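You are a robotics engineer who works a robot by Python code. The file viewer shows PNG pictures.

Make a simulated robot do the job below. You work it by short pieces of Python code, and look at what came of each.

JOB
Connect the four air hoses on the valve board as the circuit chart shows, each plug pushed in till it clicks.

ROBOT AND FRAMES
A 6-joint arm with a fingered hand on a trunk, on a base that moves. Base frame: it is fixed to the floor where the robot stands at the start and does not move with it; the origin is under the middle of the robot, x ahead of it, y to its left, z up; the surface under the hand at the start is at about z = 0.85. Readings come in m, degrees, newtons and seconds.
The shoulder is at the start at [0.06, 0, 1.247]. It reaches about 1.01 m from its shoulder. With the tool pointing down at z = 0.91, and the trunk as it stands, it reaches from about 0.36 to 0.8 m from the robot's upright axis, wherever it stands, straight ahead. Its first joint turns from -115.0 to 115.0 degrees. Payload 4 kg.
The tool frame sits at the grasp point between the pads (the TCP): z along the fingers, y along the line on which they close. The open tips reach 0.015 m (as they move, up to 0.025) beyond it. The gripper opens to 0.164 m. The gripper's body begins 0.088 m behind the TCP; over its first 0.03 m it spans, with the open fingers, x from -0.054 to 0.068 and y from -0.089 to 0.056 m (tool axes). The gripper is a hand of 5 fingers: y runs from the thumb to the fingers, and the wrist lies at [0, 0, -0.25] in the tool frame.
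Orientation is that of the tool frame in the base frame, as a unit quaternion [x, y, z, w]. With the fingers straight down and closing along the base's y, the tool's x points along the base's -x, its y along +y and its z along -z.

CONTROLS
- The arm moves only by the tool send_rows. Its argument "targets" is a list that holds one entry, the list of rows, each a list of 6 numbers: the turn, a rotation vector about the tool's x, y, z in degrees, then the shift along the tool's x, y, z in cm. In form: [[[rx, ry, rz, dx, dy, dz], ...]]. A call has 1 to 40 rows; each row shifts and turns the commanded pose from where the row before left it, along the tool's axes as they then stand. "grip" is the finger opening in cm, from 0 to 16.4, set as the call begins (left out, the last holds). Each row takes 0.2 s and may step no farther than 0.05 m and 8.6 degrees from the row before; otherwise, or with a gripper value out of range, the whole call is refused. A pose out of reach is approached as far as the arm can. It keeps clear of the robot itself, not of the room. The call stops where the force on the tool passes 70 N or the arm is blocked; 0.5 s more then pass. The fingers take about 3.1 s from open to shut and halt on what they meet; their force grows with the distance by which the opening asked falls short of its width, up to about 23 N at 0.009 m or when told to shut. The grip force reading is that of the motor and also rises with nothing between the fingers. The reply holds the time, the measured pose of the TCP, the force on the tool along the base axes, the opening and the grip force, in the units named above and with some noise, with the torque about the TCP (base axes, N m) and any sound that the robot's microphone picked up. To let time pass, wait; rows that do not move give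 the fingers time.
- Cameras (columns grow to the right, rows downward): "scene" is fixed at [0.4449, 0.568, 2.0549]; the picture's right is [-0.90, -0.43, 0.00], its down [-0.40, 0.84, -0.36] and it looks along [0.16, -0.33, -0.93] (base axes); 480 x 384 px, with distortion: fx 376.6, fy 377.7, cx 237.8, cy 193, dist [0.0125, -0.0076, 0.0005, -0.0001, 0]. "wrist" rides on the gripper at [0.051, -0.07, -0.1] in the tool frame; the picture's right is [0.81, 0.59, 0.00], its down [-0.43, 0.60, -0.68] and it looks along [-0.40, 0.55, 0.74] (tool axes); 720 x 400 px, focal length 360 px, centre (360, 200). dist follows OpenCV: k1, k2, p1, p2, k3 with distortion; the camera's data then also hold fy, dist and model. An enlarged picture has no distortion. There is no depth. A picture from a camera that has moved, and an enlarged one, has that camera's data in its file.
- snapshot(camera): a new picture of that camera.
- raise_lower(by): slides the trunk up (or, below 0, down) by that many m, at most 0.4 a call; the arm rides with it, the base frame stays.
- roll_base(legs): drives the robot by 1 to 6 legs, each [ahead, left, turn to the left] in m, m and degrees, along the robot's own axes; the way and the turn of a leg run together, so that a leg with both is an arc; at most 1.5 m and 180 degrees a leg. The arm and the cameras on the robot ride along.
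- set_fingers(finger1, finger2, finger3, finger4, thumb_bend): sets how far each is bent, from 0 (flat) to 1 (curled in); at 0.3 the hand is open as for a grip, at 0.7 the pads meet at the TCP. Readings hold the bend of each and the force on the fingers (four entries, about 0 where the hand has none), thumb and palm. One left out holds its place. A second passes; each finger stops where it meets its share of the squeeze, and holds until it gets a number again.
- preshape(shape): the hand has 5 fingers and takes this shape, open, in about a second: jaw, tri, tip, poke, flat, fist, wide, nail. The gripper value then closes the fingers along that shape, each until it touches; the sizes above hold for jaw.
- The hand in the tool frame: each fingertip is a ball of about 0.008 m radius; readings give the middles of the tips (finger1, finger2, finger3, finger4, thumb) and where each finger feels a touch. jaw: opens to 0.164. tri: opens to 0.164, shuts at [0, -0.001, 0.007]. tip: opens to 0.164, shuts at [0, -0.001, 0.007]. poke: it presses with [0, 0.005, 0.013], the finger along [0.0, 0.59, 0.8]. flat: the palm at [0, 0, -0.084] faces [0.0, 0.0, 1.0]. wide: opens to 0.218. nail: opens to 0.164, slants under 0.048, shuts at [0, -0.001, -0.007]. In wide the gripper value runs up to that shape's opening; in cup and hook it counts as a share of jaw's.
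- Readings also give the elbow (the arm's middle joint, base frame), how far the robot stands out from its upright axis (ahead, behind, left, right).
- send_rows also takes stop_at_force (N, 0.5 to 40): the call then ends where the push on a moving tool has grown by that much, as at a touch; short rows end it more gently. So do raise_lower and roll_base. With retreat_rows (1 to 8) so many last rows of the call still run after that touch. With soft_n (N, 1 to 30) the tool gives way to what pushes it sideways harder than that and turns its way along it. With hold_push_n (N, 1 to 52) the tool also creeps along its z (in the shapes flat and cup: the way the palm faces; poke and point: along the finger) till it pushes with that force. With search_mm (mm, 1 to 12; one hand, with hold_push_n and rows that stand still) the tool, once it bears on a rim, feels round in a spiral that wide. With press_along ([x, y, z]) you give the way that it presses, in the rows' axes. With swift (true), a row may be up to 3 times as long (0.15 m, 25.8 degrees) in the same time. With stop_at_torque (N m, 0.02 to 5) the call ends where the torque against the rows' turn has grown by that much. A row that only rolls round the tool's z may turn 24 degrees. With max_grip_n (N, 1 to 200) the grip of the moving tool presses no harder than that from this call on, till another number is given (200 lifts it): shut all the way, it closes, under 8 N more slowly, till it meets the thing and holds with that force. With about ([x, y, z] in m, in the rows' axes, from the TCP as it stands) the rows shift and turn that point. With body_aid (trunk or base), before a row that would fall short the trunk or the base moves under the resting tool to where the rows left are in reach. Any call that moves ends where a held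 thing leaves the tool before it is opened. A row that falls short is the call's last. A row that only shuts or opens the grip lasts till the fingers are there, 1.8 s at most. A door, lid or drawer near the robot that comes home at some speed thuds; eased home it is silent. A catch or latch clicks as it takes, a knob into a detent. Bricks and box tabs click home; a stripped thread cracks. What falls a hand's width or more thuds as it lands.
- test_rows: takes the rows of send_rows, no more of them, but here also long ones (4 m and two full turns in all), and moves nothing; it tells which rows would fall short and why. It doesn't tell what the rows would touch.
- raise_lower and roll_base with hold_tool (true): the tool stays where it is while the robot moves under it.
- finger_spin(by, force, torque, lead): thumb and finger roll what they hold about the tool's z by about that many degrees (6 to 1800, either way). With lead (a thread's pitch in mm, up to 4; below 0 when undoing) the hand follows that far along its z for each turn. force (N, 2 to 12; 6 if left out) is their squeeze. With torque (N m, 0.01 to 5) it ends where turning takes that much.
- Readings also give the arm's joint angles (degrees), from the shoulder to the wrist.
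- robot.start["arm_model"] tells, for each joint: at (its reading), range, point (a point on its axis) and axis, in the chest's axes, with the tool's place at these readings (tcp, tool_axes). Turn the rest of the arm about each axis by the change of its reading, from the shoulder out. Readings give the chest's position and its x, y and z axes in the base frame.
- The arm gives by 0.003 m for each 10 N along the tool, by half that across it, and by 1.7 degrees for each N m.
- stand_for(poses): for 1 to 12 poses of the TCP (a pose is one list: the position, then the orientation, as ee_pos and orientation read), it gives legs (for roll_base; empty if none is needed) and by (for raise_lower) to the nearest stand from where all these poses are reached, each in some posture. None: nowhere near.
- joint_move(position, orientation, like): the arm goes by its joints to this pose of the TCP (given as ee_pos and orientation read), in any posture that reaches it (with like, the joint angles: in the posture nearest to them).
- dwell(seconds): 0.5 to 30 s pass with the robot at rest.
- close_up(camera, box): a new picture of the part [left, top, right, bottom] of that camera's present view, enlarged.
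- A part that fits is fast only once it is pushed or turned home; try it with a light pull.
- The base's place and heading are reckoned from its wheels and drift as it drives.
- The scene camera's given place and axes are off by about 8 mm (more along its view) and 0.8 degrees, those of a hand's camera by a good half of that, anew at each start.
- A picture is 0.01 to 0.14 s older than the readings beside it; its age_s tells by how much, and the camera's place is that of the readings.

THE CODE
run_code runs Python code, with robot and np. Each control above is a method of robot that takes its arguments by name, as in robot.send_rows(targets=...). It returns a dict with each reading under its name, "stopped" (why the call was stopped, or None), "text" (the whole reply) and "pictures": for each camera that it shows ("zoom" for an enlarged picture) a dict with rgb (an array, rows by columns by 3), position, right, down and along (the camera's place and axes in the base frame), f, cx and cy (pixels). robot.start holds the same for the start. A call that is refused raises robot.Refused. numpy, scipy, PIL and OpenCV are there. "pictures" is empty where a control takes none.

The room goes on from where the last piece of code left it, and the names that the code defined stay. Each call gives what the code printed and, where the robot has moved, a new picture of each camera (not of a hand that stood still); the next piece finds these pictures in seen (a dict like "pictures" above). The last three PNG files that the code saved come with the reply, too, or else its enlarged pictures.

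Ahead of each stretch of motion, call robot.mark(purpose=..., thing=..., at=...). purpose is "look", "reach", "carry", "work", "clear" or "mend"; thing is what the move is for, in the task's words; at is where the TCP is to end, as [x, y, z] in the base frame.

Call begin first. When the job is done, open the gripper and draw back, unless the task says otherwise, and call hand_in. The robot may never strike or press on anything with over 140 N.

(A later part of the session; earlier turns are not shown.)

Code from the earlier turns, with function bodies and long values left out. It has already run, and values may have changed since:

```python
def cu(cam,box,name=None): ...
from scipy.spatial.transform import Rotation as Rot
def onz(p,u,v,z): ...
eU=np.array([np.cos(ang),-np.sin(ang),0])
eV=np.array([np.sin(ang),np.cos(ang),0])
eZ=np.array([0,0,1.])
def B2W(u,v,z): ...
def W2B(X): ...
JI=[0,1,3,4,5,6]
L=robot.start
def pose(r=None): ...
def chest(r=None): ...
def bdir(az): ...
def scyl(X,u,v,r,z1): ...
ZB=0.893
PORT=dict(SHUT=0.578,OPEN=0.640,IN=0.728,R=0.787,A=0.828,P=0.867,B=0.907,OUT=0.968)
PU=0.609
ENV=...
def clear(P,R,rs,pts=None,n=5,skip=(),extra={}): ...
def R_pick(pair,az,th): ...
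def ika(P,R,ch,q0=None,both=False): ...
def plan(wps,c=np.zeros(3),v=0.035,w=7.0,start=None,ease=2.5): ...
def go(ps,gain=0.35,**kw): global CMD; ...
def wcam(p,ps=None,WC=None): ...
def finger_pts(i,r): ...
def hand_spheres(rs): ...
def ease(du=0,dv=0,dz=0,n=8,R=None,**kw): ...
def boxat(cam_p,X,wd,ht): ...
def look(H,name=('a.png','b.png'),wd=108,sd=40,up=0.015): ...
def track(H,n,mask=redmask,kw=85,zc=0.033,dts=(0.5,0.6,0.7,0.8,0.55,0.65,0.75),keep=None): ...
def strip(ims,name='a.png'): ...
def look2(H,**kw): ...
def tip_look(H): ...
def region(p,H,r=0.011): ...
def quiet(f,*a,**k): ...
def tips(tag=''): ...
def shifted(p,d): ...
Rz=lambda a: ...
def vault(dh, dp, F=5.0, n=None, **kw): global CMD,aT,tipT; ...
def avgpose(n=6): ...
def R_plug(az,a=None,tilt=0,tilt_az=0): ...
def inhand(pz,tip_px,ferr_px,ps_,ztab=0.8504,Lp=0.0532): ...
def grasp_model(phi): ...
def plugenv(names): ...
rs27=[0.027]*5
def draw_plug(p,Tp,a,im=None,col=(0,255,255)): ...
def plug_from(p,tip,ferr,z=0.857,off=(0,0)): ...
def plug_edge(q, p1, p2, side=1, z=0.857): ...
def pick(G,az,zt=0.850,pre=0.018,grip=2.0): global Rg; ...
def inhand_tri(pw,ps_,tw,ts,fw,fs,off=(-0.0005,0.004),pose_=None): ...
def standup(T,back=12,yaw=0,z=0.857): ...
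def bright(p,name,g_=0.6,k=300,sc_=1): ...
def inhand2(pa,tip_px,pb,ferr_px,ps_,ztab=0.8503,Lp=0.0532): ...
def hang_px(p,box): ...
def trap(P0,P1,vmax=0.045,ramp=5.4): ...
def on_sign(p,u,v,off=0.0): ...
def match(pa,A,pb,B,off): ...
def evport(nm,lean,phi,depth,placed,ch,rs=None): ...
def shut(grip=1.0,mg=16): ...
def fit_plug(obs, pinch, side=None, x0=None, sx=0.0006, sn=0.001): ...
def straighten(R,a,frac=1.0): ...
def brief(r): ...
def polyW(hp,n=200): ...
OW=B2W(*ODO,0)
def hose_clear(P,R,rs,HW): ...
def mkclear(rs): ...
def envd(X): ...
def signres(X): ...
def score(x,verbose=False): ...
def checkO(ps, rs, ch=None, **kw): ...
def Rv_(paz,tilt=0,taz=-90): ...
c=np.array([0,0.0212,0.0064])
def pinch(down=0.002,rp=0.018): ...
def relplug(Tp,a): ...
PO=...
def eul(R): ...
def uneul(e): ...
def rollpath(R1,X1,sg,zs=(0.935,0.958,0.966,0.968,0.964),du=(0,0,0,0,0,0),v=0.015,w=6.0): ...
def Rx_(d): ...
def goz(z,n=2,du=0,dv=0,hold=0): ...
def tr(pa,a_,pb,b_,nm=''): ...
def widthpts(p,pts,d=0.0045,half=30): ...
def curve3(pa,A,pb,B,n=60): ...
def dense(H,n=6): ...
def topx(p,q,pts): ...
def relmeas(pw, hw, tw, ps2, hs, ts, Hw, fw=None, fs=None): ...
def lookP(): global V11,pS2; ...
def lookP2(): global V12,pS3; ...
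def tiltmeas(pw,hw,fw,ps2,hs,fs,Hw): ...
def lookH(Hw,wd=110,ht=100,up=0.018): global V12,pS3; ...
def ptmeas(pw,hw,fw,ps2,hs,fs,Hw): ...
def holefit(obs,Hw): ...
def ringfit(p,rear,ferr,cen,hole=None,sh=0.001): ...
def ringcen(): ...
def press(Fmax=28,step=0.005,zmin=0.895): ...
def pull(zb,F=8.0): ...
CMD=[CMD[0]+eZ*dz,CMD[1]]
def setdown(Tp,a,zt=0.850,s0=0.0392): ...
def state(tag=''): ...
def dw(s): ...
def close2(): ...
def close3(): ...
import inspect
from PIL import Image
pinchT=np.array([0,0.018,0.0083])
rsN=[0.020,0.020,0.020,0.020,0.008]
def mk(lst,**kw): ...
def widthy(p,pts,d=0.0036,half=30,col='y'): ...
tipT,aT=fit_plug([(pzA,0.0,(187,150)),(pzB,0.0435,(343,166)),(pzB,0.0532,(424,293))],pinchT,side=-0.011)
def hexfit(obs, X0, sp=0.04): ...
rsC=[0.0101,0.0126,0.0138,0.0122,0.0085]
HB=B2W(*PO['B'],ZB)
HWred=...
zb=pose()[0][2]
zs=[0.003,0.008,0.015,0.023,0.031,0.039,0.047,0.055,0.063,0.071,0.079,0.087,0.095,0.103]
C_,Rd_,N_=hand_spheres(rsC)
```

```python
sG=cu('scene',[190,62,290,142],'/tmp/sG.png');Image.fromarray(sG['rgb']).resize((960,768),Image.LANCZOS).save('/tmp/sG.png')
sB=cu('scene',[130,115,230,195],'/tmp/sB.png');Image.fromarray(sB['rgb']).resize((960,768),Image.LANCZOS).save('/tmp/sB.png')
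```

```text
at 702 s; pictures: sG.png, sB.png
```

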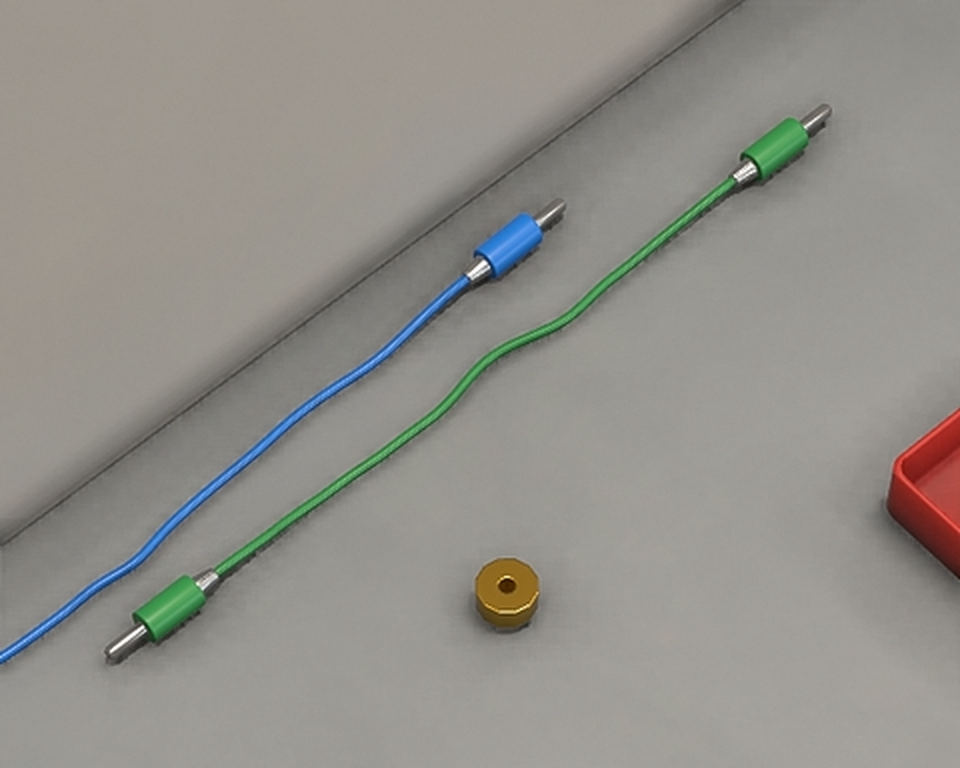

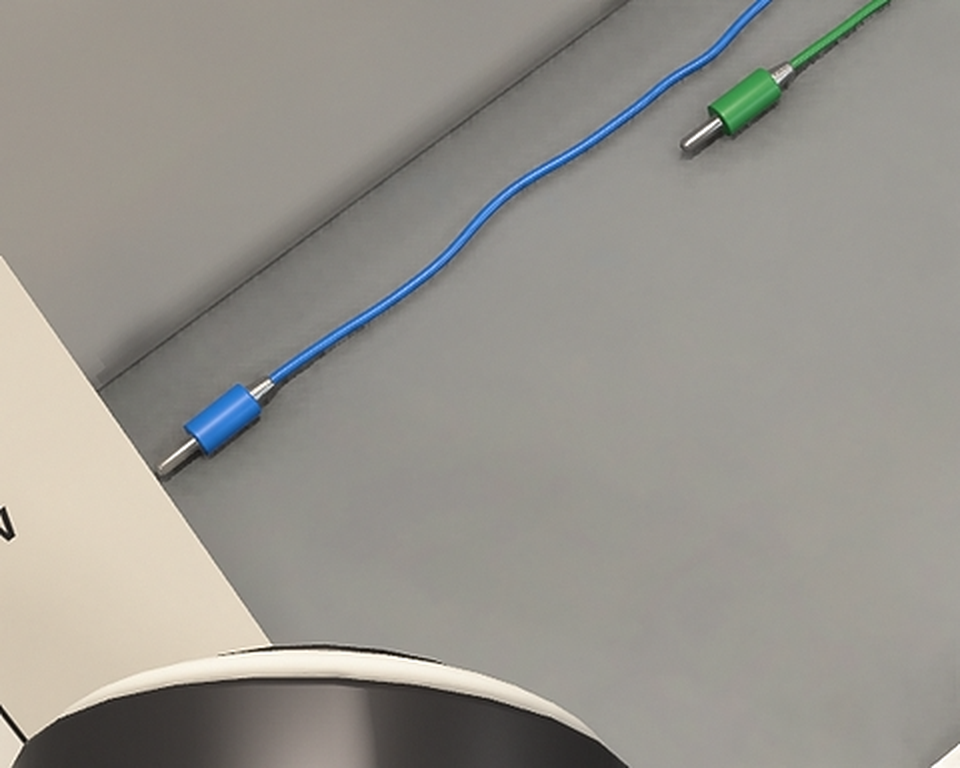

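```python
G1=plug_from(sG,(107/2,657/2),(217/2,575/2));G2=plug_from(sG,(830/2,108/2),(737/2,180/2))
B1=plug_from(sB,(158/2,472/2),(272/2,382/2));B2=plug_from(sG,(565/2,203/2),(470/2,277/2))
hg=np.array([onz(sG,x/2,y/2,0.852) for x,y in [(217,575),(330,490),(440,410),(490,358),(560,322),(650,250),(737,180)]]);print('green',np.linalg.norm(np.diff(hg,axis=0),axis=1).sum(),[W2B(x)[:2].round(3).tolist() for x in hg])
hb=np.array([onz(sB,x/2,y/2,0.852) for x,y in [(272,382),(360,320),(440,262),(500,198),(600,135),(680,73),(715,52)]]+[onz(sG,x/2,y/2,0.852) for x,y in [(190,505),(300,412),(380,358),(470,277)]]);print('blue',np.linalg.norm(np.diff(hb,axis=0),axis=1).sum(),[W2B(x)[:2].round(3).tolist() for x in hb])
print('wall edge',W2B(onz(sB,50,194,0.85)),W2B(onz(sB,312,1,0.85)),W2B(onz(sG,371,1,0.85)))
def realplug(n):
    u_,v_=PO[n]
    return lambda X:np.minimum(scyl(X,u_,v_,0.007,ZB+0.0255),scyl(X,u_,v_,0.0038,ZB+0.0352))
exR={'pl'+n:realplug(n) for n in ('R','P','B','IN')}
SK=tuple(ENV.keys())
for paz in (-18,-9,0,9,18):
    print(paz,[clear(B2W(*PO['A'],z_),Rv_(paz),rs_,skip=SK,extra=exR,n=2) for z_,rs_ in ((0.916,rsC),(0.921,rsC),(0.921,[0.02]*5))])
```

```text
len 54.6 az 89.6 tip [0.8118 0.3204 0.857 ]
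len 52.6 az -89.3 tip [ 0.8129 -0.0618  0.857 ]
len 53.6 az 91.6 tip [0.8358 0.5507 0.857 ]
len 52.2 az -88.8 tip [0.8501 0.0497 0.857 ]
green 0.27755422007395936 [[0.814, 0.265], [0.814, 0.207], [0.813, 0.151], [0.818, 0.12], [0.812, 0.088], [0.813, 0.038], [0.815, -0.012]]
blue 0.3983697634370602 [[0.84, 0.496], [0.839, 0.456], [0.838, 0.419], [0.844, 0.384], [0.84, 0.339], [0.841, 0.298], [0.839, 0.282], [0.845, 0.252], [0.849, 0.192], [0.847, 0.152], [0.852, 0.1]]
wall edge [0.8817 0.5454 0.85  ] [0.8814 0.2935 0.85  ] [ 0.8795 -0.0761  0.85  ]
-18 [[(-2, 'plP', 'f1mid'), (8, 'plR', 'f4mid')], [(3, 'plP', 'f1mid'), (9, 'plR', 'f4tip')], [(-6, 'plP', 'f1mid'), (7, 'plR', 'f4tip')]]
-9 [[(-1, 'plP', 'f1mid'), (4, 'plR', 'f4mid')], [(4, 'plP', 'f1mid'), (6, 'plR', 'f4mid')], [(-4, 'plP', 'f1mid'), (3, 'plR', 'f4tip')]]
0 [[(0, 'plR', 'f4mid'), (2, 'plP', 'f1mid')], [(2, 'plR', 'f4mid'), (6, 'plP', 'f1mid')], [(-2, 'plR', 'f4mid'), (0, 'plP', 'f1mid')]]
9 [[(-2, 'plR', 'f4mid'), (7, 'plP', 'f1mid')], [(0, 'plR', 'f4mid'), (9, 'plP', 'f1mid')], [(-6, 'plR', 'f4mid'), (5, 'plP', 'f1tip')]]
18 [[(-3, 'plR', 'f4mid'), (10, 'plP', 'f2mid')], [(-1, 'plR', 'f4mid'), (11, 'plP', 'f2tip')], [(-7, 'plR', 'f4mid'), (9, 'plP', 'f1tip')]]
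at 702 s; pictures: none, as the robot has not moved
```

```python
rsP=[0.027]*5
exO=plugenv(['OPEN','P','B','OUT'])
def pickpose(u_,v_,az,th=45,rho=0):
    R=R_pick('23',az,th);R=Rot.from_rotvec(bdir(az)*np.radians(rho)).as_matrix()@R
    return B2W(u_,v_,0.858)-R@c,R
print('corridor mouth (scene frame)')
for v_ in (0.44,0.46,0.48,0.50):
    for u_,az in ((0.64,-90),(0.66,-90),(0.66,-80),(0.68,-80),(0.68,-70),(0.70,-70),(0.72,-55)):
        P,R=pickpose(u_,v_,az);print(v_,u_,az,clear(P,R,rsP,skip=('table',),extra=exO,n=2))
print('green1 at wall')
for u_,az,rho in ((0.813,90,0),(0.813,83,0),(0.813,83,-8),(0.813,83,8),(0.80,90,0),(0.80,75,0),(0.81,65,0),(0.82,55,0)):
    P,R=pickpose(u_,0.284,az,rho=rho);print(u_,az,rho,clear(P,R,rsP,skip=('table',),n=2),clear(P,R,rsP,skip=tuple(k for k in ENV if k!='table'),n=1))
print('IN lean +v')
for lean in (75,80,85,90,95,100,105,110):
    R=R_plug(lean+180);P=B2W(0.609,0.728,ZB-0.009)-R@tipT
    print(lean,clear(P,R,rsN,skip=('table','blocks'),extra=exO,n=3),hose_clear(P,R,rsN,HWred-OW),[np.round(x[JI]).astype(int).tolist() for x in ika(P+OW,R,chest(),both=True)[0]])
```

```text
corridor mouth (scene frame)
0.44 0.64 -90 [(9, 'module', 'f1prox'), (20, 'blocks', 'palm')]
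0.44 0.66 -90 [(26, 'blocks', 'palm'), (29, 'module', 'f1prox')]
0.44 0.66 -80 [(22, 'blocks', 'palm'), (29, 'module', 'f1prox')]
0.44 0.68 -80 [(27, 'air', 'palm'), (31, 'blocks', 'palm')]
0.44 0.68 -70 [(26, 'blocks', 'palm'), (36, 'air', 'palm')]
0.44 0.7 -70 [(25, 'air', 'palm'), (37, 'blocks', 'palm')]
0.44 0.72 -55 [(29, 'air', 'palm'), (43, 'blocks', 'palm')]
0.46 0.64 -90 [(12, 'blocks', 'f2prox'), (20, 'module', 'f1prox')]
0.46 0.66 -90 [(12, 'blocks', 'f2prox'), (18, 'air', 'palm')]
0.46 0.66 -80 [(14, 'blocks', 'palm'), (26, 'air', 'f3prox')]
0.46 0.68 -80 [(13, 'air', 'palm'), (18, 'blocks', 'f2prox')]
0.46 0.68 -70 [(17, 'blocks', 'palm'), (21, 'air', 'palm')]
0.46 0.7 -70 [(10, 'air', 'palm'), (26, 'blocks', 'palm')]
0.46 0.72 -55 [(10, 'air', 'palm'), (32, 'blocks', 'palm')]
0.48 0.64 -90 [(-3, 'blocks', 'f2prox'), (20, 'air', 'f3prox')]
0.48 0.66 -90 [(-3, 'blocks', 'f2prox'), (7, 'air', 'f3prox')]
0.48 0.66 -80 [(1, 'blocks', 'f2prox'), (12, 'air', 'f3prox')]
0.48 0.68 -80 [(0, 'air', 'f3prox'), (3, 'blocks', 'f2prox')]
0.48 0.68 -70 [(6, 'air', 'f3prox'), (7, 'blocks', 'f2prox')]
0.48 0.7 -70 [(-4, 'air', 'palm'), (14, 'blocks', 'f2prox')]
0.48 0.72 -55 [(-3, 'air', 'palm'), (26, 'blocks', 'palm')]
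0.5 0.64 -90 [(-16, 'blocks', 'f2prox'), (7, 'air', 'f3prox')]
0.5 0.66 -90 [(-15, 'blocks', 'f2prox'), (-5, 'air', 'f3prox')]
0.5 0.66 -80 [(-12, 'blocks', 'f2prox'), (-2, 'air', 'f3prox')]
0.5 0.68 -80 [(-12, 'air', 'f3prox'), (-4, 'blocks', 'f2prox')]
0.5 0.68 -70 [(-10, 'air', 'f3prox'), (-8, 'blocks', 'f2prox')]
0.5 0.7 -70 [(-11, 'air', 'f3prox'), (7, 'blocks', 'f2prox')]
0.5 0.72 -55 [(-11, 'air', 'f3prox'), (17, 'blocks', 'f2prox')]
green1 at wall
0.813 90 0 [(0, 'wall', 'cam'), (42, 'nut', 'f3prox')] [(-2, 'table', 'f2tip')]
0.813 83 0 [(2, 'wall', 'cam'), (40, 'nut', 'f3prox')] [(-2, 'table', 'f2tip')]
0.813 83 -8 [(15, 'wall', 'f1prox'), (36, 'nut', 'f3prox')] [(-4, 'table', 'f3tip')]
0.813 83 8 [(-19, 'wall', 'cam'), (44, 'nut', 'f3prox')] [(-4, 'table', 'f2tip')]
0.8 90 0 [(13, 'wall', 'cam'), (33, 'nut', 'f3prox')] [(-2, 'table', 'f2tip')]
0.8 75 0 [(18, 'wall', 'cam'), (34, 'nut', 'f3prox')] [(-2, 'table', 'f2tip')]
0.81 65 0 [(14, 'wall', 'cam'), (41, 'nut', 'f3prox')] [(-2, 'table', 'f2tip')]
0.82 55 0 [(11, 'wall', 'cam'), (48, 'nut', 'palm')] [(-2, 'table', 'f2tip')]
IN lean +v
75 [(7, 'air', 'cam'), (16, 'plugP', 'palm'), (18, 'cone', 'f2tip')] (np.float64(14.1), 'palm') [[-26, 72, 67, -22, 83, 163], [-26, 72, 67, 158, -83, -17]]
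80 [(14, 'plugP', 'palm'), (18, 'air', 'cam'), (19, 'cone', 'f2tip')] (np.float64(12.5), 'palm') [[-27, 71, 70, -25, 80, 161], [-27, 71, 70, 155, -80, -19]]
85 [(11, 'plugP', 'palm'), (20, 'cone', 'f2tip'), (29, 'air', 'cam')] (np.float64(8.1), 'neck') [[-28, 69, 73, -27, 78, 159], [-28, 69, 73, 153, -78, -21]]
90 [(11, 'plugP', 'palm'), (21, 'cone', 'f2tip'), (39, 'plugB', 'cambr')] (np.float64(2.4), 'neck') [[-29, 68, 76, -30, 75, 158], [-29, 68, 76, 150, -75, -22]]
95 [(14, 'plugP', 'palm'), (21, 'cone', 'f2tip'), (25, 'plugB', 'cam')] (np.float64(-1.5), 'neck') [[-30, 67, 79, -33, 72, 157], [-30, 67, 79, 147, -72, -23]]
100 [(8, 'plugP', 'cam'), (12, 'plugB', 'cam'), (17, 'bsign', 'wrist')] (np.float64(-3.3), 'neck') [[-32, 65, 82, -36, 70, 156], [-32, 65, 82, 144, -70, -24]]
105 [(-1, 'plugP', 'cam'), (1, 'plugB', 'cam'), (2, 'bsign', 'wrist')] (np.float64(-1.9), 'cam') [[-33, 64, 85, -39, 67, 156], [-33, 64, 85, 141, -67, -24]]
110 [(-12, 'bsign', 'wrist'), (-11, 'rib2', 'wrist'), (-3, 'plugP', 'cam')] (np.float64(-6.1), 'cam') [[-33, 62, 89, -42, 64, 156], [-33, 62, 89, 138, -64, -24]]
at 702 s; pictures: none, as the robot has not moved
```

```python
exA=plugenv(['OPEN','P','B','OUT','A','SHUT'])
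def slant(port,lean,phi,depth=0.009,s=0.035):
    a=np.array([0,-np.sin(np.radians(phi)),np.cos(np.radians(phi))]);T=pinchT+a*s
    R=R_plug(lean+180,a);return B2W(0.609,PORT[port],ZB-depth)-R@T,R
for port in ('IN','R'):
  for phi in (45,38,30):
    out=[]
    for lean in range(-180,180,15):
        P,R=slant(port,lean,phi);s=ika(P+OW,R,chest(),both=True)
        if s is None: continue
        cl=clear(P,R,rsN,[p-OW for p in s[1]],skip=('table','blocks'),extra=exA,n=1)[0]
        if cl[0]>-2: out.append((lean,cl[0],cl[1],cl[2]))
    print(port,phi,out)
```

```text
IN 45 [(75, 1, 'air', 'cam'), (105, 2, 'bsign', 'fore')]
IN 38 [(75, 9, 'plugA', 'f5prox'), (105, 9, 'plugA', 'f5prox')]
IN 30 [(75, 12, 'plugA', 'f5prox'), (90, -1, 'plugA', 'f5prox'), (105, 12, 'plugA', 'f5prox')]
R 45 [(-105, 10, 'rib1', 'cam'), (-60, 8, 'plugOPEN', 'cam')]
R 38 [(-105, 13, 'rib1', 'cam'), (-90, 0, 'cone', 'f5prox'), (-75, 3, 'cone', 'f5prox'), (-60, 14, 'plugOPEN', 'cam'), (-45, 17, 'cone', 'f1prox')]
R 30 [(-105, 19, 'rib1', 'cam'), (-90, 9, 'cone', 'f5prox'), (-75, 11, 'cone', 'f5prox'), (-60, 22, 'plugA', 'f3tip'), (-45, 18, 'plugA', 'f3mid'), (-30, 13, 'plugA', 'f3mid')]
at 702 s; pictures: none, as the robot has not moved
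```

```python
OT=B2W(-0.001,0.003,0)
for r_ in (0.06,0.07,0.075):
  for az,th in ((90,45),(80,45),(70,45),(80,35),(70,35)):
    t2=finger_pts(1,r_)[3];R=R_pick('23',az,th);P=B2W(0.829,0.266,0.859)-R@t2
    P2=P-eU*0.04
    print(r_,az,th,W2B(P).round(3),clear(P,R,[r_]*5,skip=('table',),n=2),clear(P2,R,[r_]*5,skip=('table',),n=1),[np.round(x[JI]).astype(int).tolist() for x in ika(P+OT,R,chest(),both=True)[0]][0])
```

```text
0.06 90 45 [0.794 0.295 0.898] [(16, 'wall', 'f1prox'), (31, 'nut', 'f3prox')] [(29, 'nut', 'f3prox')] [51, 78, 56, 40, 76, 40]
0.06 80 45 [0.799 0.301 0.898] [(13, 'wall', 'f1mid'), (39, 'nut', 'f3prox')] [(42, 'nut', 'f3prox')] [52, 74, 65, 46, 68, 42]
0.06 70 45 [0.806 0.306 0.898] [(8, 'wall', 'f1mid'), (51, 'nut', 'f3prox')] [(45, 'nut', 'f2prox')] [52, 70, 73, 53, 60, 43]
0.06 80 35 [0.8   0.307 0.893] [(11, 'wall', 'f1prox'), (48, 'nut', 'f3prox')] [(49, 'nut', 'f3prox')] [48, 69, 71, 40, 58, 46]
0.06 70 35 [0.808 0.312 0.893] [(5, 'wall', 'f1mid'), (59, 'nut', 'f3prox')] [(45, 'wall', 'f1mid')] [48, 67, 77, 47, 52, 49]
0.07 90 45 [0.788 0.301 0.904] [(18, 'wall', 'f1mid'), (34, 'nut', 'f3prox')] [(38, 'nut', 'f3prox')] [51, 76, 60, 40, 75, 39]
0.07 80 45 [0.795 0.308 0.904] [(11, 'wall', 'f1mid'), (45, 'nut', 'f3prox')] [(51, 'nut', 'f3prox')] [52, 72, 68, 46, 67, 41]
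0.07 70 45 [0.802 0.313 0.904] [(4, 'wall', 'f1tip'), (58, 'nut', 'f3prox')] [(44, 'wall', 'f1tip')] [51, 69, 75, 54, 60, 42]
0.07 80 35 [0.796 0.315 0.897] [(9, 'wall', 'f1mid'), (54, 'nut', 'f3prox')] [(49, 'wall', 'f1mid')] [48, 68, 74, 41, 57, 46]
0.07 70 35 [0.805 0.32  0.897] [(1, 'wall', 'f1tip'), (66, 'nut', 'f3prox')] [(41, 'wall', 'f1tip')] [48, 65, 79, 47, 51, 49]
0.075 90 45 [0.785 0.304 0.907] [(18, 'wall', 'f1mid'), (37, 'nut', 'f3prox')] [(42, 'nut', 'f3prox')] [51, 75, 61, 40, 74, 39]
0.075 80 45 [0.792 0.311 0.907] [(10, 'wall', 'f1tip'), (48, 'nut', 'f3prox')] [(50, 'wall', 'f1tip')] [51, 71, 69, 47, 67, 41]
0.075 70 45 [0.801 0.317 0.907] [(1, 'wall', 'f1tip'), (62, 'nut', 'f3prox')] [(41, 'wall', 'f1tip')] [51, 68, 77, 54, 59, 42]
0.075 80 35 [0.794 0.319 0.9  ] [(8, 'wall', 'f1mid'), (57, 'nut', 'f3prox')] [(48, 'wall', 'f1mid')] [48, 67, 75, 41, 57, 45]
0.075 70 35 [0.803 0.324 0.9  ] [(-2, 'wall', 'f1tip'), (70, 'nut', 'f3prox')] [(38, 'wall', 'f1tip')] [47, 65, 80, 48, 51, 49]
at 702 s; pictures: none, as the robot has not moved
```

```python
chp,chR=chest()
def jj(P,R,dz=0,dv=0):
    s=ika(P,R,(chp+eZ*dz+eV*dv,chR),both=True)
    return None if s is None else np.round(s[0][0][JI]).astype(int).tolist()
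cases={'pinchG1 az90':pickpose(0.78,0.285,90),'pinchG1 az70':pickpose(0.78,0.285,70),'SHUT-90':slant('SHUT',-90,45),'SHUT-125':slant('SHUT',-125,45),'pinchG2':pickpose(0.75,0.33,-65),'IN90':slant('IN',90,45),'IN85':slant('IN',85,45),'pinchB1':pickpose(0.79,0.515,80)}
for k,(P,R) in cases.items(): print(k,[jj(P,R,dz) for dz in (0,-0.06,-0.12)])
for lean in (-90,-105,-120,-135,-150):
    P,R=slant('SHUT',lean,45);s=ika(P+OW,R,chest(),both=True);print(lean,clear(P,R,rsN,[p-OW for p in s[1]],skip=('table','blocks'),extra=exO,n=3))
```

```text
pinchG1 az90 [[52, 80, 57, 39, 74, 38], [52, 71, 64, 39, 76, 39], [52, 64, 68, 39, 78, 41]]
pinchG1 az70 [[54, 72, 74, 53, 60, 39], [54, 64, 79, 52, 61, 42], [54, 57, 83, 51, 64, 45]]
SHUT-90 [[32, 52, 119, 72, 47, -167], [32, 42, 123, 67, 49, -161], [32, 33, 126, 62, 52, -153]]
SHUT-125 [[28, 49, 137, 123, 48, 173], [28, 37, 142, 118, 45, -179], [28, 24, 146, 109, 41, -166]]
pinchG2 [[18, 61, 104, -95, 41, -22], [18, 52, 109, -91, 41, -28], [18, 43, 113, -85, 41, -36]]
IN90 [[-28, 69, 74, -28, 77, 156], [-28, 61, 78, -28, 79, 155], [-28, 54, 81, -27, 83, 153]]
IN85 [[-27, 70, 71, -25, 79, 158], [-27, 62, 76, -25, 82, 156], [-27, 55, 79, -25, 85, 155]]
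pinchB1 [[32, 67, 85, 65, 51, 36], [32, 59, 90, 63, 53, 40], [32, 51, 94, 60, 55, 44]]
-90 [(0, 'module', 'cam'), (49, 'plugOPEN', 'f3tip'), (52, 'air', 'f4mid')]
-105 [(2, 'module', 'cam'), (46, 'plugOPEN', 'f2tip'), (62, 'air', 'f4tip')]
-120 [(22, 'module', 'cam'), (43, 'plugOPEN', 'f2tip'), (59, 'rib1', 'f1mid')]
-135 [(31, 'bsign', 'wrist'), (39, 'rib1', 'f1prox'), (40, 'plugOPEN', 'f2tip')]
-150 [(-8, 'bsign', 'wrist'), (22, 'rib1', 'f1prox'), (36, 'plugOPEN', 'f2mid')]
at 702 s; pictures: none, as the robot has not moved
```

```python
for lean in (-45,-55,-65,-75,-85,-120,-130):
    P,R=slant('SHUT',lean,45);s=ika(P+OW,R,chest(),both=True)
    print(lean,clear(P,R,rsN,[p-OW for p in s[1]],skip=('table','blocks'),extra=exO,n=2),[jj(P+OW,R,dz,dv) for dz,dv in ((0,0),(-0.06,0),(0,-0.12),(0,-0.24))])
for k in ('pinchG1 az90','pinchG2','IN90','pinchB1'): print(k,[jj(*cases[k],dz,dv) for dz,dv in ((0,0),(0,-0.06),(0,-0.12),(0,-0.24))])
```

```text
-45 [(17, 'air', 'f4prox'), (40, 'plugOPEN', 'f3tip')] [[22, 60, 94, 33, 65, -161], [22, 52, 99, 32, 68, -158], [10, 61, 92, 42, 63, -155], [-2, 65, 83, 48, 63, -146]]
-55 [(19, 'air', 'f4prox'), (42, 'plugOPEN', 'f3tip')] [[25, 58, 100, 40, 61, -160], [25, 50, 104, 39, 64, -157], [11, 59, 98, 50, 58, -155], [-1, 61, 91, 56, 56, -147]]
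-65 [(27, 'air', 'f4prox'), (44, 'module', 'cam')] [[27, 56, 105, 48, 56, -161], [27, 47, 110, 45, 59, -157], [13, 56, 105, 59, 53, -157], [0, 59, 98, 66, 51, -149]]
-75 [(18, 'module', 'cam'), (38, 'air', 'f4prox')] [[29, 54, 111, 56, 52, -162], [29, 45, 115, 53, 55, -158], [14, 54, 111, 70, 49, -160], [-1, 56, 105, 79, 46, -153]]
-85 [(1, 'module', 'cam'), (48, 'air', 'f4mid')] [[30, 52, 117, 67, 48, -166], [30, 43, 121, 63, 51, -160], [14, 52, 117, 83, 45, -165], [-2, 54, 111, 93, 42, -159]]
-120 [(22, 'module', 'cam'), (43, 'plugOPEN', 'f2tip')] [[29, 49, 135, 117, 47, 174], [29, 37, 140, 111, 44, -177], [6, 49, 134, 138, 47, 177], [-13, 50, 126, 153, 42, -177]]
-130 [(37, 'module', 'palm'), (41, 'plugOPEN', 'f2tip')] [[25, 49, 139, 133, 51, 171], [25, 37, 145, 128, 46, 178], [1, 49, 137, 154, 50, 176], [-18, 50, 128, 169, 43, -179]]
pinchG1 az90 [[52, 80, 57, 39, 74, 38], [47, 75, 66, 43, 69, 37], [42, 72, 73, 48, 64, 36], [31, 69, 81, 57, 56, 36]]
pinchG2 [[18, 61, 104, -95, 41, -22], [11, 61, 102, -87, 43, -24], [4, 62, 100, -79, 46, -26], [-8, 66, 89, -63, 52, -32]]
IN90 [[-28, 69, 74, -28, 77, 156], [-31, 75, 59, -25, 85, 155], [-34, 87, 36, -23, 96, 152], None]
pinchB1 [[32, 67, 85, 65, 51, 36], [26, 67, 87, 71, 48, 36], [20, 66, 87, 76, 46, 37], [8, 68, 83, 83, 41, 42]]
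at 702 s; pictures: none, as the robot has not moved
```

```python
t2=finger_pts(1,0.07)[3];Rk=R_pick('23',90,45);print(eul(Rk),eul(CMD[1]))
Xk=B2W(0.829,0.266,0.859)+OT;Pk=Xk-Rk@t2
def Rlean(paz,tilt,taz): return Rv_(paz,tilt,taz)
Rv90=uneul((90,180,-90));print(np.round(Rot.from_matrix(Rv90.T@Rv_(-90)).magnitude(),3))
wps=[(B2W(0.610,0.905,1.055),Rv_(-20)),(B2W(0.62,0.80,1.085),Rv_(-35)),(B2W(0.65,0.60,1.085),Rv_(-70)),(B2W(0.71,0.44,1.05),uneul((90,160,-90))),(B2W(0.77,0.335,0.985),uneul((90,140,-90))),(Pk+eZ*0.035,Rk)]
ps=plan(wps,v=0.028,w=6.5,ease=2)
checkO(ps,[0.07]*5,extra=exO)
robot.mark(purpose='reach',thing='green hose, first plug: slide it away from the wall',at=[float(x) for x in Pk])
r=go(ps[:4],gain=0);r=go(ps[4:],grip=12.4,max_grip_n=16);state();tips()
pw=wcam(robot.snapshot(camera='wrist')['pictures']['wrist'],pose());Image.fromarray(pw['rgb']).resize((1440,800),Image.LANCZOS).save('/tmp/w1.png')
s2=cu('scene',[40,190,200,318],'/tmp/s2.png');Image.fromarray(s2['rgb']).resize((960,768),Image.LANCZOS).save('/tmp/s2.png')
```

```text
[ 90. 135. -90.] [ 21.6411 176.855  129.703 ]
0.0
28 rows; qmin [-28.  21.  63.  -2.  42.  40.] qmax [ 51.  71. 116.  40.  76.  88.] maxstep [5. 6. 7. 5. 5. 6.] end [51. 71. 63. 40. 76. 40.] 
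    [(15, 'wall', 'f1mid', 27), (35, 'table', 'f2tip', 27), (43, 'air', 'f1tip', 16), (45, 'rib2', 'f5prox', 0), (47, 'bsign', 'f5prox', 2)]
t 703.9 stopped None B [0.6159 0.8729 1.0731] F [-0.7, -0.2, 0.3] T [-0.01, 0.0, -0.01] q [-24.2, 37.8, 0.0, 91.4, 0.0, 50.9, 72.5]
  bend [0.63, 0.63, 0.63, 0.63, 0.63] ff [0.0, 0.0, 0.1, 0.1, 0.1, 0.0] gap 0.0294 gf 0.1 {}
  meas-cmd mm [ 1.8  1.5 -0.3] deg [-0.08  0.08  0.1 ]
t 709.8 stopped None B [0.7881 0.3044 0.9405] F [0.1, -0.2, -0.4] T [-0.01, 0.02, -0.03] q [51.1, 70.7, 0.0, 64.2, 39.8, 75.3, 39.9]
  bend [0.4, 0.4, 0.4, 0.4, 0.41] ff [0.1, 0.1, 0.1, 0.1, 0.0, 0.1] gap 0.1226 gf 0.1 {}
  meas-cmd mm [1.3 0.3 1.5] deg [ 0.21  0.13 -0.19]
 t 709.8 r [69.1 69.2 70.2 68.5 70.6] az [ 36. -36.] sep 81.8 [0.1, 0.1, 0.1, 0.1, 0.0] gf 0.1 z 0.9405 Fz -0.4
  r [69.1 69.2 70.2 68.5 70.6] az [ 107.   36.  -36. -108. -180.] z [7.3 7.4 6.9 7.3 6.5]
    pair [0.8286 0.2701 0.8955] [0.7468 0.2694 0.8954] sep 81.8
at 710 s; pictures: scene, wrist, w1.png, s2.png
```

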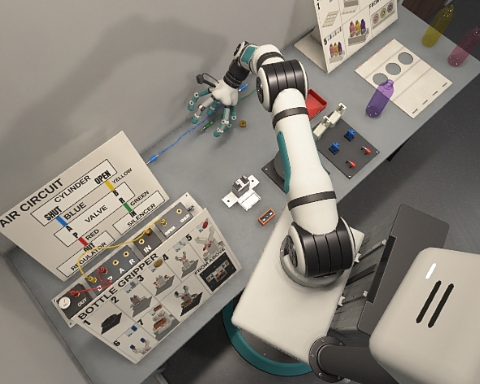

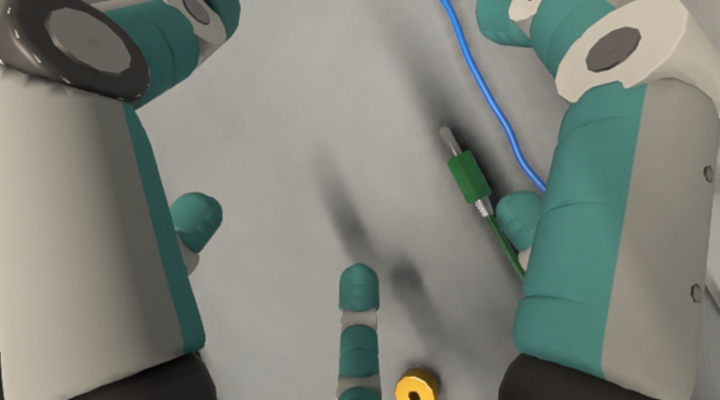

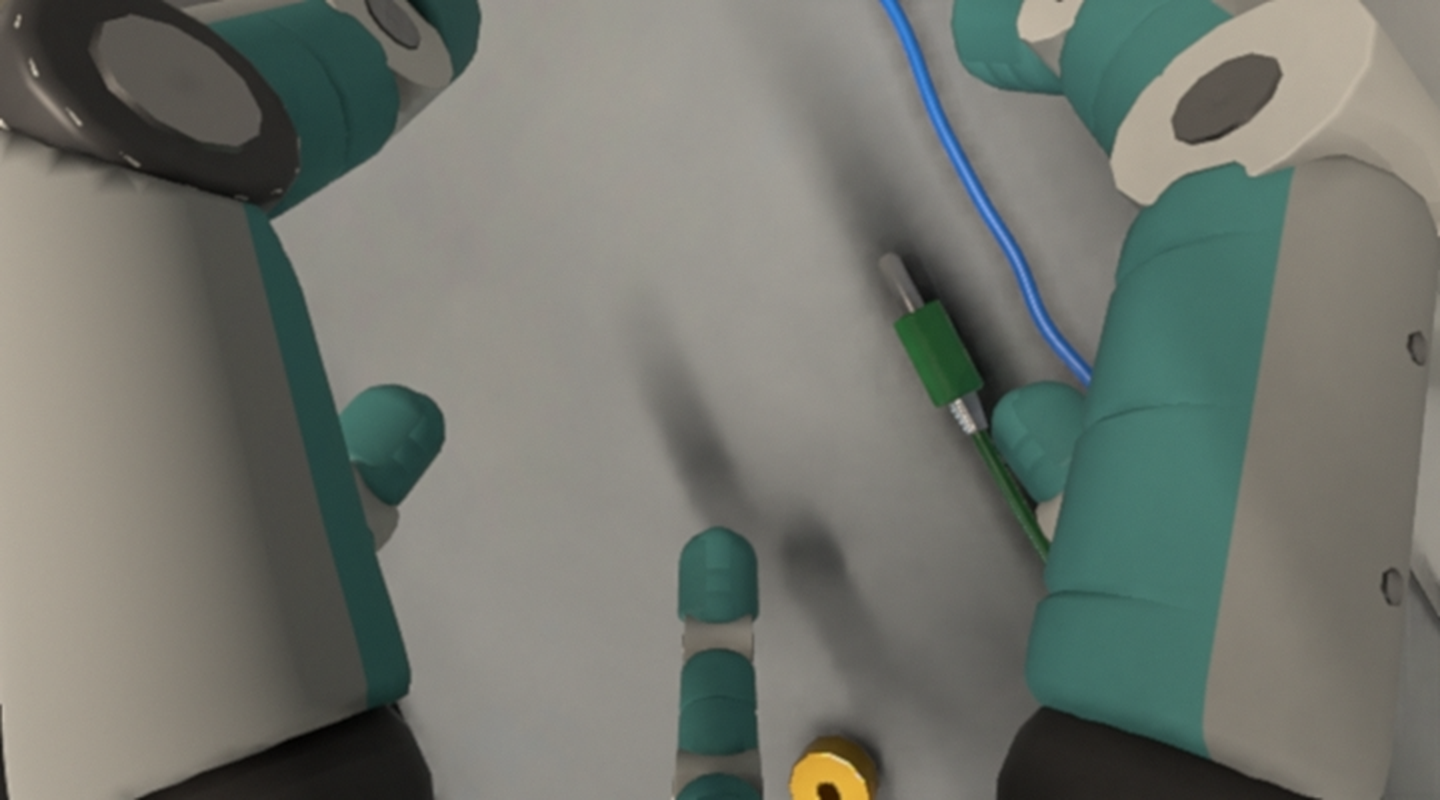

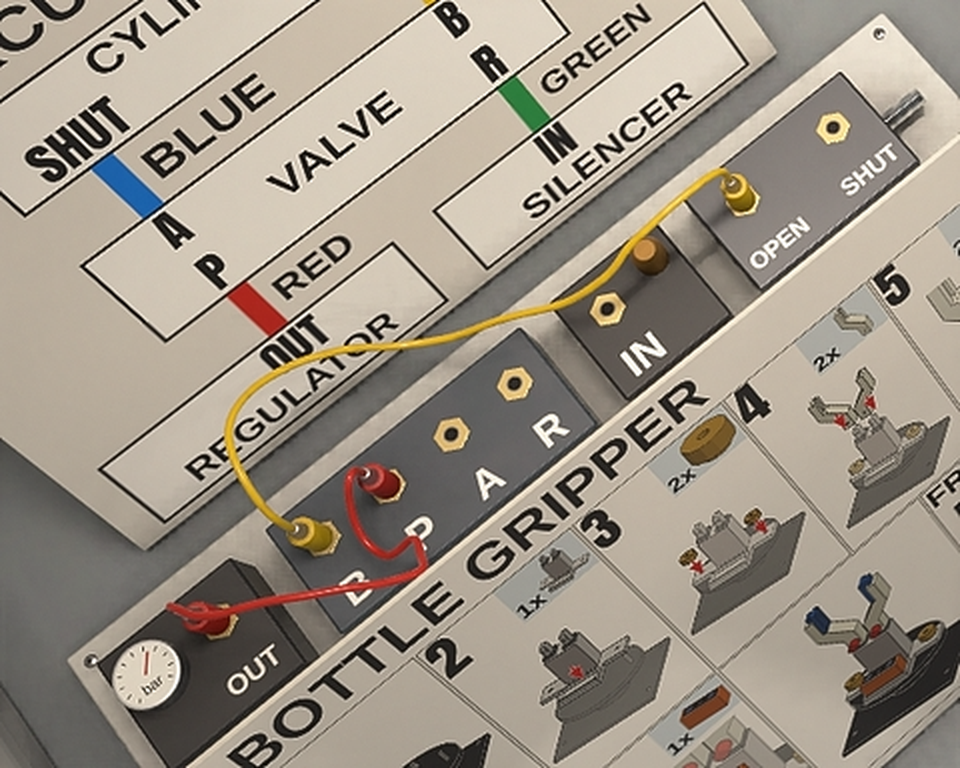

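```python
G1w=plug_from(pw,(888/2,257/2),(978/2,430/2))
for px in [(1015,255),(1045,325),(1085,378)]: print('blue',W2B(onz(pw,px[0]/2,px[1]/2,0.852)))
for px in [(1000,475),(1042,550)]: print('green',W2B(onz(pw,px[0]/2,px[1]/2,0.854)))
print('nut',W2B(onz(pw,830/2,790/2,0.862)))
sY=s2
```

```text
len 53.6 az 90.3 tip [0.8132 0.3249 0.857 ]
blue [0.8419 0.3095 0.852 ]
blue [0.8402 0.2893 0.852 ]
blue [0.8426 0.2724 0.852 ]
green [0.8128 0.258  0.854 ]
green [0.8136 0.2358 0.854 ]
nut [0.7298 0.1934 0.862 ]
at 710 s; pictures: none, as the robot has not moved
```

```python
t2m=np.array(L['fingertips'][1]);Xk=B2W(0.829,0.2735,0.8605)
psA=plan([(Xk+eZ*0.008,Rk)],t2m,v=0.008,ease=0)+[(Xk+eZ*z_-Rk@t2m,Rk) for z_ in (0.004,0.0)]
r=go(psA,stop_at_force=3,gain=0);tips()
if not r['stopped']:
    robot.mark(purpose='work',thing='green hose, first plug: slide it away from the wall',at=[float(x) for x in CMD[0]-eU*0.036])
    r=go([(CMD[0]-eU*d_,CMD[1]) for d_ in np.r_[0.003,np.arange(0.007,0.0361,0.004)]],stop_at_force=4);tips()
pw=wcam(robot.snapshot(camera='wrist')['pictures']['wrist'],pose())
```

```text
t 711.7 stopped None B [0.7885 0.3066 0.9043] F [0.2, 0.5, 0.2] T [-0.06, 0.0, 0.01] q [50.9, 75.3, 0.0, 60.9, 40.2, 74.1, 39.1]
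  bend [0.4, 0.4, 0.4, 0.4, 0.41] ff [0.0, 0.2, 0.3, 0.0, 0.0, 0.0] gap 0.1226 gf 0.0 {'touch': [None, [0.0406, 0.0611, 0.0163], None, None, None]}
  meas-cmd mm [ 0.2 -1.2 -1. ] deg [ 0.21  0.13 -0.19]
  r [69.1 69.2 69.4 68.5 70.6] az [ 107.   36.  -36. -108. -180.] z [7.3 7.4 6.7 7.3 6.5]
    pair [0.829  0.2723 0.8593] [0.7478 0.2719 0.8597] sep 81.2
    touch 1 [-0.1  2.7 -9.9] tool [-0.1  5.1  8.9]
t 713.9 stopped None B [0.7531 0.3074 0.904 ] F [-0.2, 0.3, -0.2] T [0.01, -0.02, 0.01] q [52.4, 70.8, 0.0, 70.7, 40.5, 70.7, 34.8]
  bend [0.4, 0.4, 0.4, 0.4, 0.4] ff [0.1, 0.0, 0.0, 0.0, 0.0, 0.0] gap 0.1239 gf 0.0 {}
  meas-cmd mm [-0.2 -0.5 -1.3] deg [ 0.12  0.   -0.24]
  r [69.1 70.5 69.7 68.5 70.6] az [ 107.   36.  -36. -108. -180.] z [7.3 5.7 5.7 7.3 6.5]
    pair [0.7939 0.2707 0.8593] [0.7119 0.2719 0.8601] sep 82.1
at 714 s; pictures: scene, wrist
```

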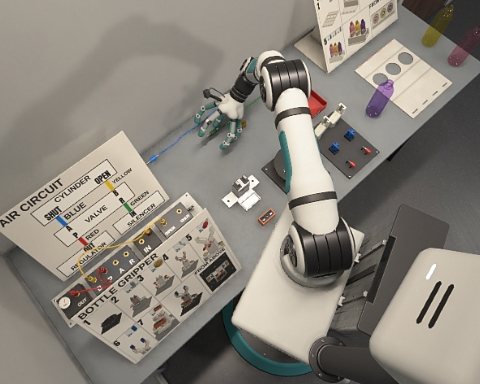

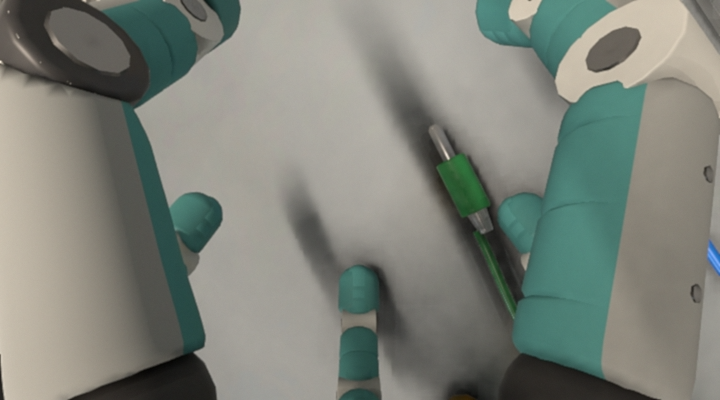

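```python
zG=wcam(cu('wrist',[400,110,560,270],'/tmp/zG.png'),pose());print(zG['rgb'].shape)
```

```text
(400, 720, 3)
at 715 s; pictures: zG.png
```

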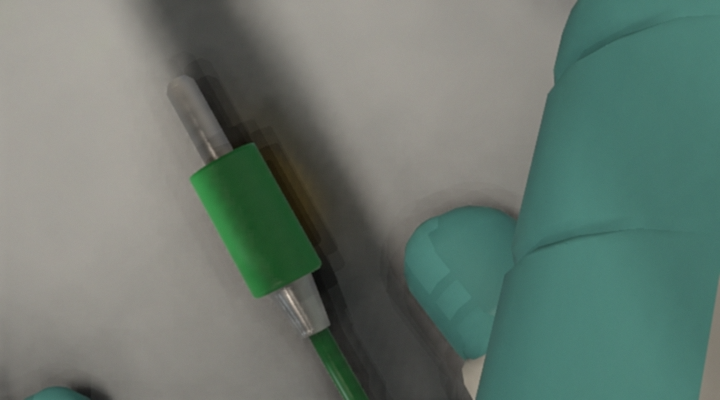

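```python
Ga=plug_from(zG,(178,78),(318,332))
zG=wcam(cu('wrist',[400,110,560,270],'/tmp/zG.png'),pose())
```

```text
len 54.4 az 92.4 tip [0.7649 0.3231 0.857 ]
at 715 s; pictures: zG.png
```

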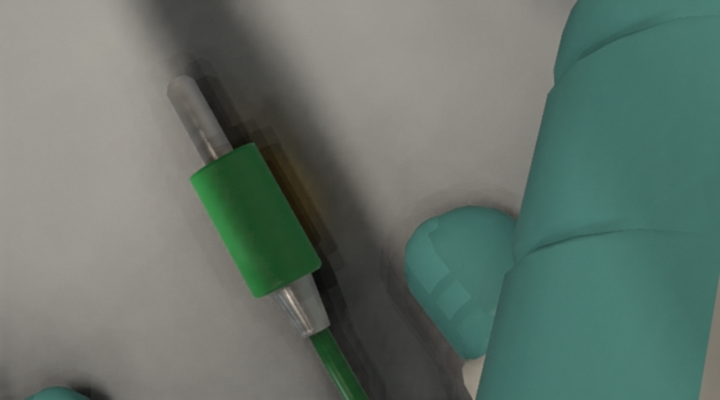

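```python
Tp,a_g,az_g=Ga
Rg=R_pick('23',az_g-1.0,45)
Gc=Tp-a_g*0.037
Pf=B2W(*W2B(Gc)[:2],0.856)-Rg@c
print(clear(Pf-OT,Rg,rs27,skip=('table',),n=3),jj(Pf,Rg))
Xh=B2W(*W2B(Gc)[:2],0.877)
print(W2B(CMD[0]+CMD[1]@c),W2B(Xh))
X0=CMD[0]+CMD[1]@c
ps=plan([(B2W(W2B(Xh)[0]-0.004,W2B(X0)[1]-0.003,0.886),Rg),(Xh,Rg)],c,v=0.003,w=2,ease=0);print(len(ps))
robot.mark(purpose='reach',thing='green hose, first plug',at=[float(x) for x in Pf])
r=go(ps,grip=3.8,max_grip_n=16);state();tips()
zG=wcam(cu('wrist',[290,110,470,290],'/tmp/zG.png'),pose())
```

```text
[(19, 'nut', 'f3prox'), (45, 'wall', 'cam'), (138, 'module', 'f4prox')] [52, 78, 60, 39, 74, 36]
[0.7532 0.2972 0.8853] [0.7665 0.2861 0.877 ]
8
t 717.0 stopped None B [0.7659 0.2964 0.8969] F [0.0, -0.3, -0.2] T [0.01, -0.02, -0.02] q [52.3, 74.7, 0.0, 63.6, 38.6, 73.8, 36.1]
  bend [0.61, 0.61, 0.61, 0.61, 0.59] ff [0.1, 0.1, 0.1, 0.1, 0.1, 0.0] gap 0.0399 gf 4.9 {}
  meas-cmd mm [-0.3 -0.2  0.4] deg [0.07 0.12 0.18]
 t 717.0 r [26.9 25.8 25.9 26.  29.3] az [ 33. -35.] sep 29.1 [0.1, 0.1, 0.1, 0.1, 0.1] gf 4.9 z 0.8969 Fz -0.2
  r [26.9 25.8 25.9 26.  29.3] az [ 107.   33.  -35. -106.  179.] z [7.5 7.5 6.1 6.  6.1]
    pair [0.7804 0.2869 0.8764] [0.7513 0.2853 0.8776] sep 29.1
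at 717 s; pictures: scene, wrist, zG.png
```

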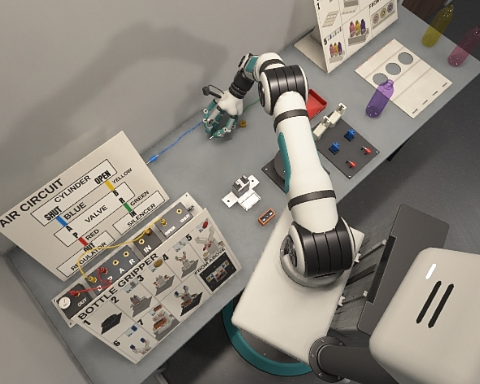

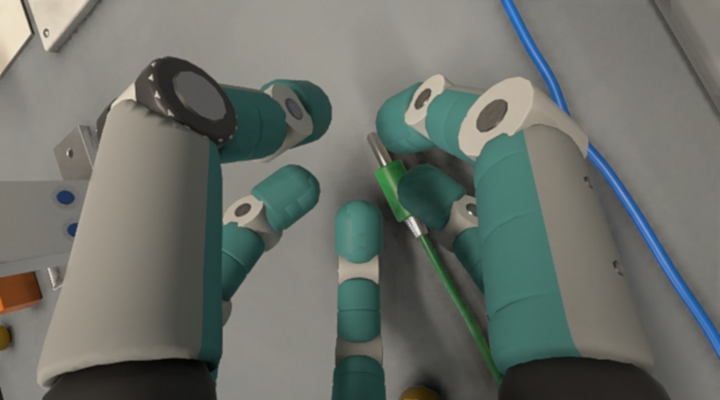

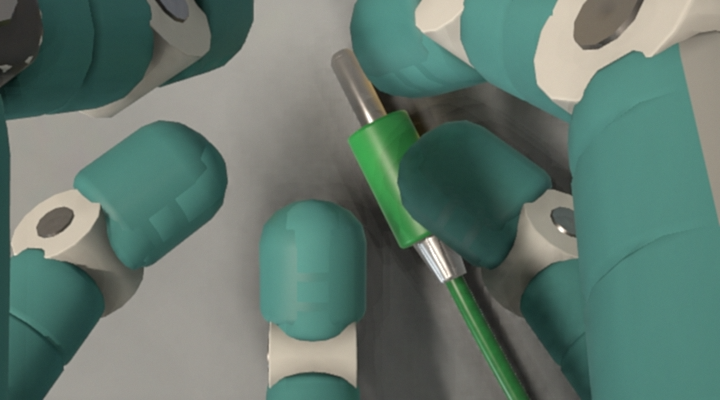

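```python
Tp,a_g,az_g=plug_from(zG,(340,52),(454,277));relplug(Tp,a_g)
ok=setdown(Tp,a_g,0.850,0.0375);print(ok);relplug(Tp,a_g)
zG=wcam(cu('wrist',[290,110,470,290],'/tmp/zG.png'),pose())
```

```text
len 53.8 az 92.9 tip [0.7644 0.3229 0.857 ]
  f2 [0.7805 0.287  0.8761] s 36.7 lat -14.3
  f3 [0.7515 0.2855 0.8774] s 36.7 lat 14.8
t 719.9 stopped stopped in row 12: the force on the tool changed by as much as was asked; the commanded pose now lies on the row's line, as far along as the tool got B [0.7671 0.2956 0.8793] F [0.1, -0.6, 2.3] T [-0.05, 0.01, -0.01] q [52.3, 77.5, 0.0, 61.1, 38.6, 73.5, 35.9]
  bend [0.61, 0.61, 0.61, 0.61, 0.61] ff [0.1, 1.3, 0.9, 0.0, 0.0, 0.0] gap 0.0383 gf 0.1 {'touch': [None, [0.015, 0.0287, 0.0118], [-0.0159, 0.029, 0.0107], None, None]}
  meas-cmd mm [ 1.1 -0.4  0. ] deg [-0.1   0.05  0.13]
  r [26.7 25.5 26.8 26.3 26.4] az [ 109.   37.  -39. -109. -179.] z [5.8 6.3 6.3 6.1 6.4]
    pair [0.7828 0.2861 0.8605] [0.7506 0.2848 0.8601] sep 32.2
    touch 1 [-0.4 -2.1 -9.8] tool [-0.4  8.4  5.5]
    touch 2 [ 1.  -2.6 -8.8] tool [0.9 8.1 4.4]
True
  f2 [0.7817 0.2864 0.8604] s 37.3 lat -15.4
  f3 [0.7495 0.2852 0.86  ] s 36.9 lat 16.8
at 720 s; pictures: scene, wrist, zG.png
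```

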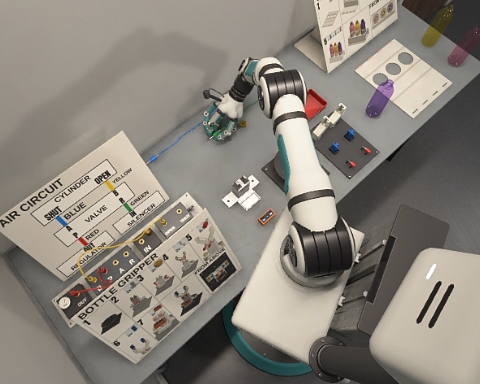

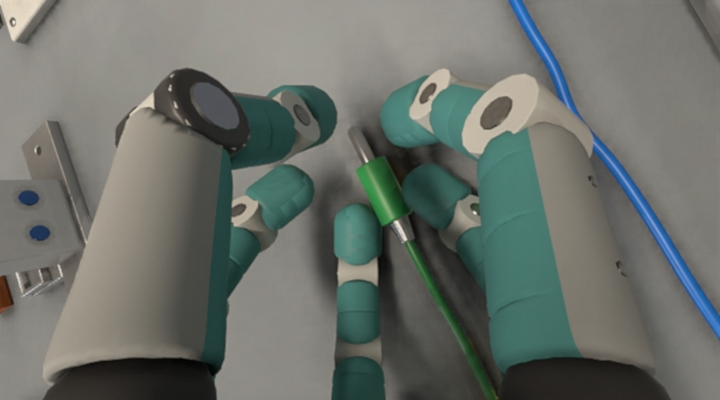

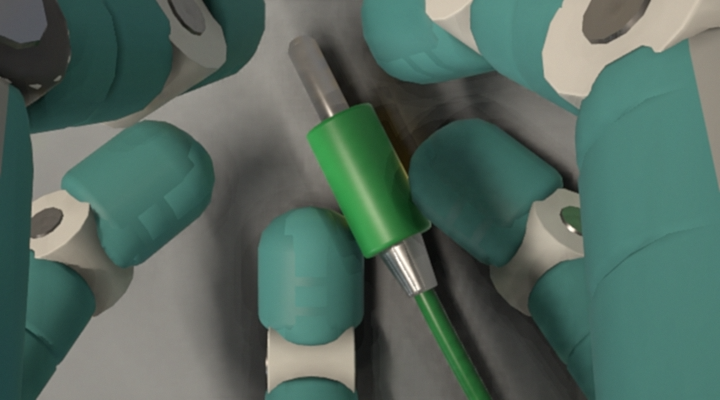

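```python
close2();close3();print(L['touch'])
zG=wcam(cu('wrist',[290,110,470,290],'/tmp/zG.png'),pose())
```

```text
2.8 t 721.6 r [21.7 23.  22.5 21.4 22. ] az [ 36. -34.] sep 26.2 [0.0, 1.6, 1.8, 0.0, 0.0] gf 0.0 z 0.8782 Fz 2.4
dwell t 723.2 r [21.7 21.3 22.7 21.4 22. ] az [ 37. -35.] sep 26.1 [0.0, 1.8, 2.7, 0.0, 0.0] gf 0.0 z 0.8777 Fz 0.5
2.4 t 724.7 r [20.  19.8 20.7 20.  20.5] az [ 37. -39.] sep 24.7 [0.0, 3.0, 3.2, 0.1, 0.0] gf 0.1 z 0.876 Fz 3.1
dwell t 725.7 r [20.  21.6 20.7 20.  20.5] az [ 37. -39.] sep 25.9 [0.0, 4.3, 4.3, 0.0, 0.0] gf 0.1 z 0.8755 Fz 2.2
[None, [0.0085, 0.0192, 0.008], [-0.0072, 0.0181, 0.0086], None, None]
at 726 s; pictures: scene, wrist, zG.png
```

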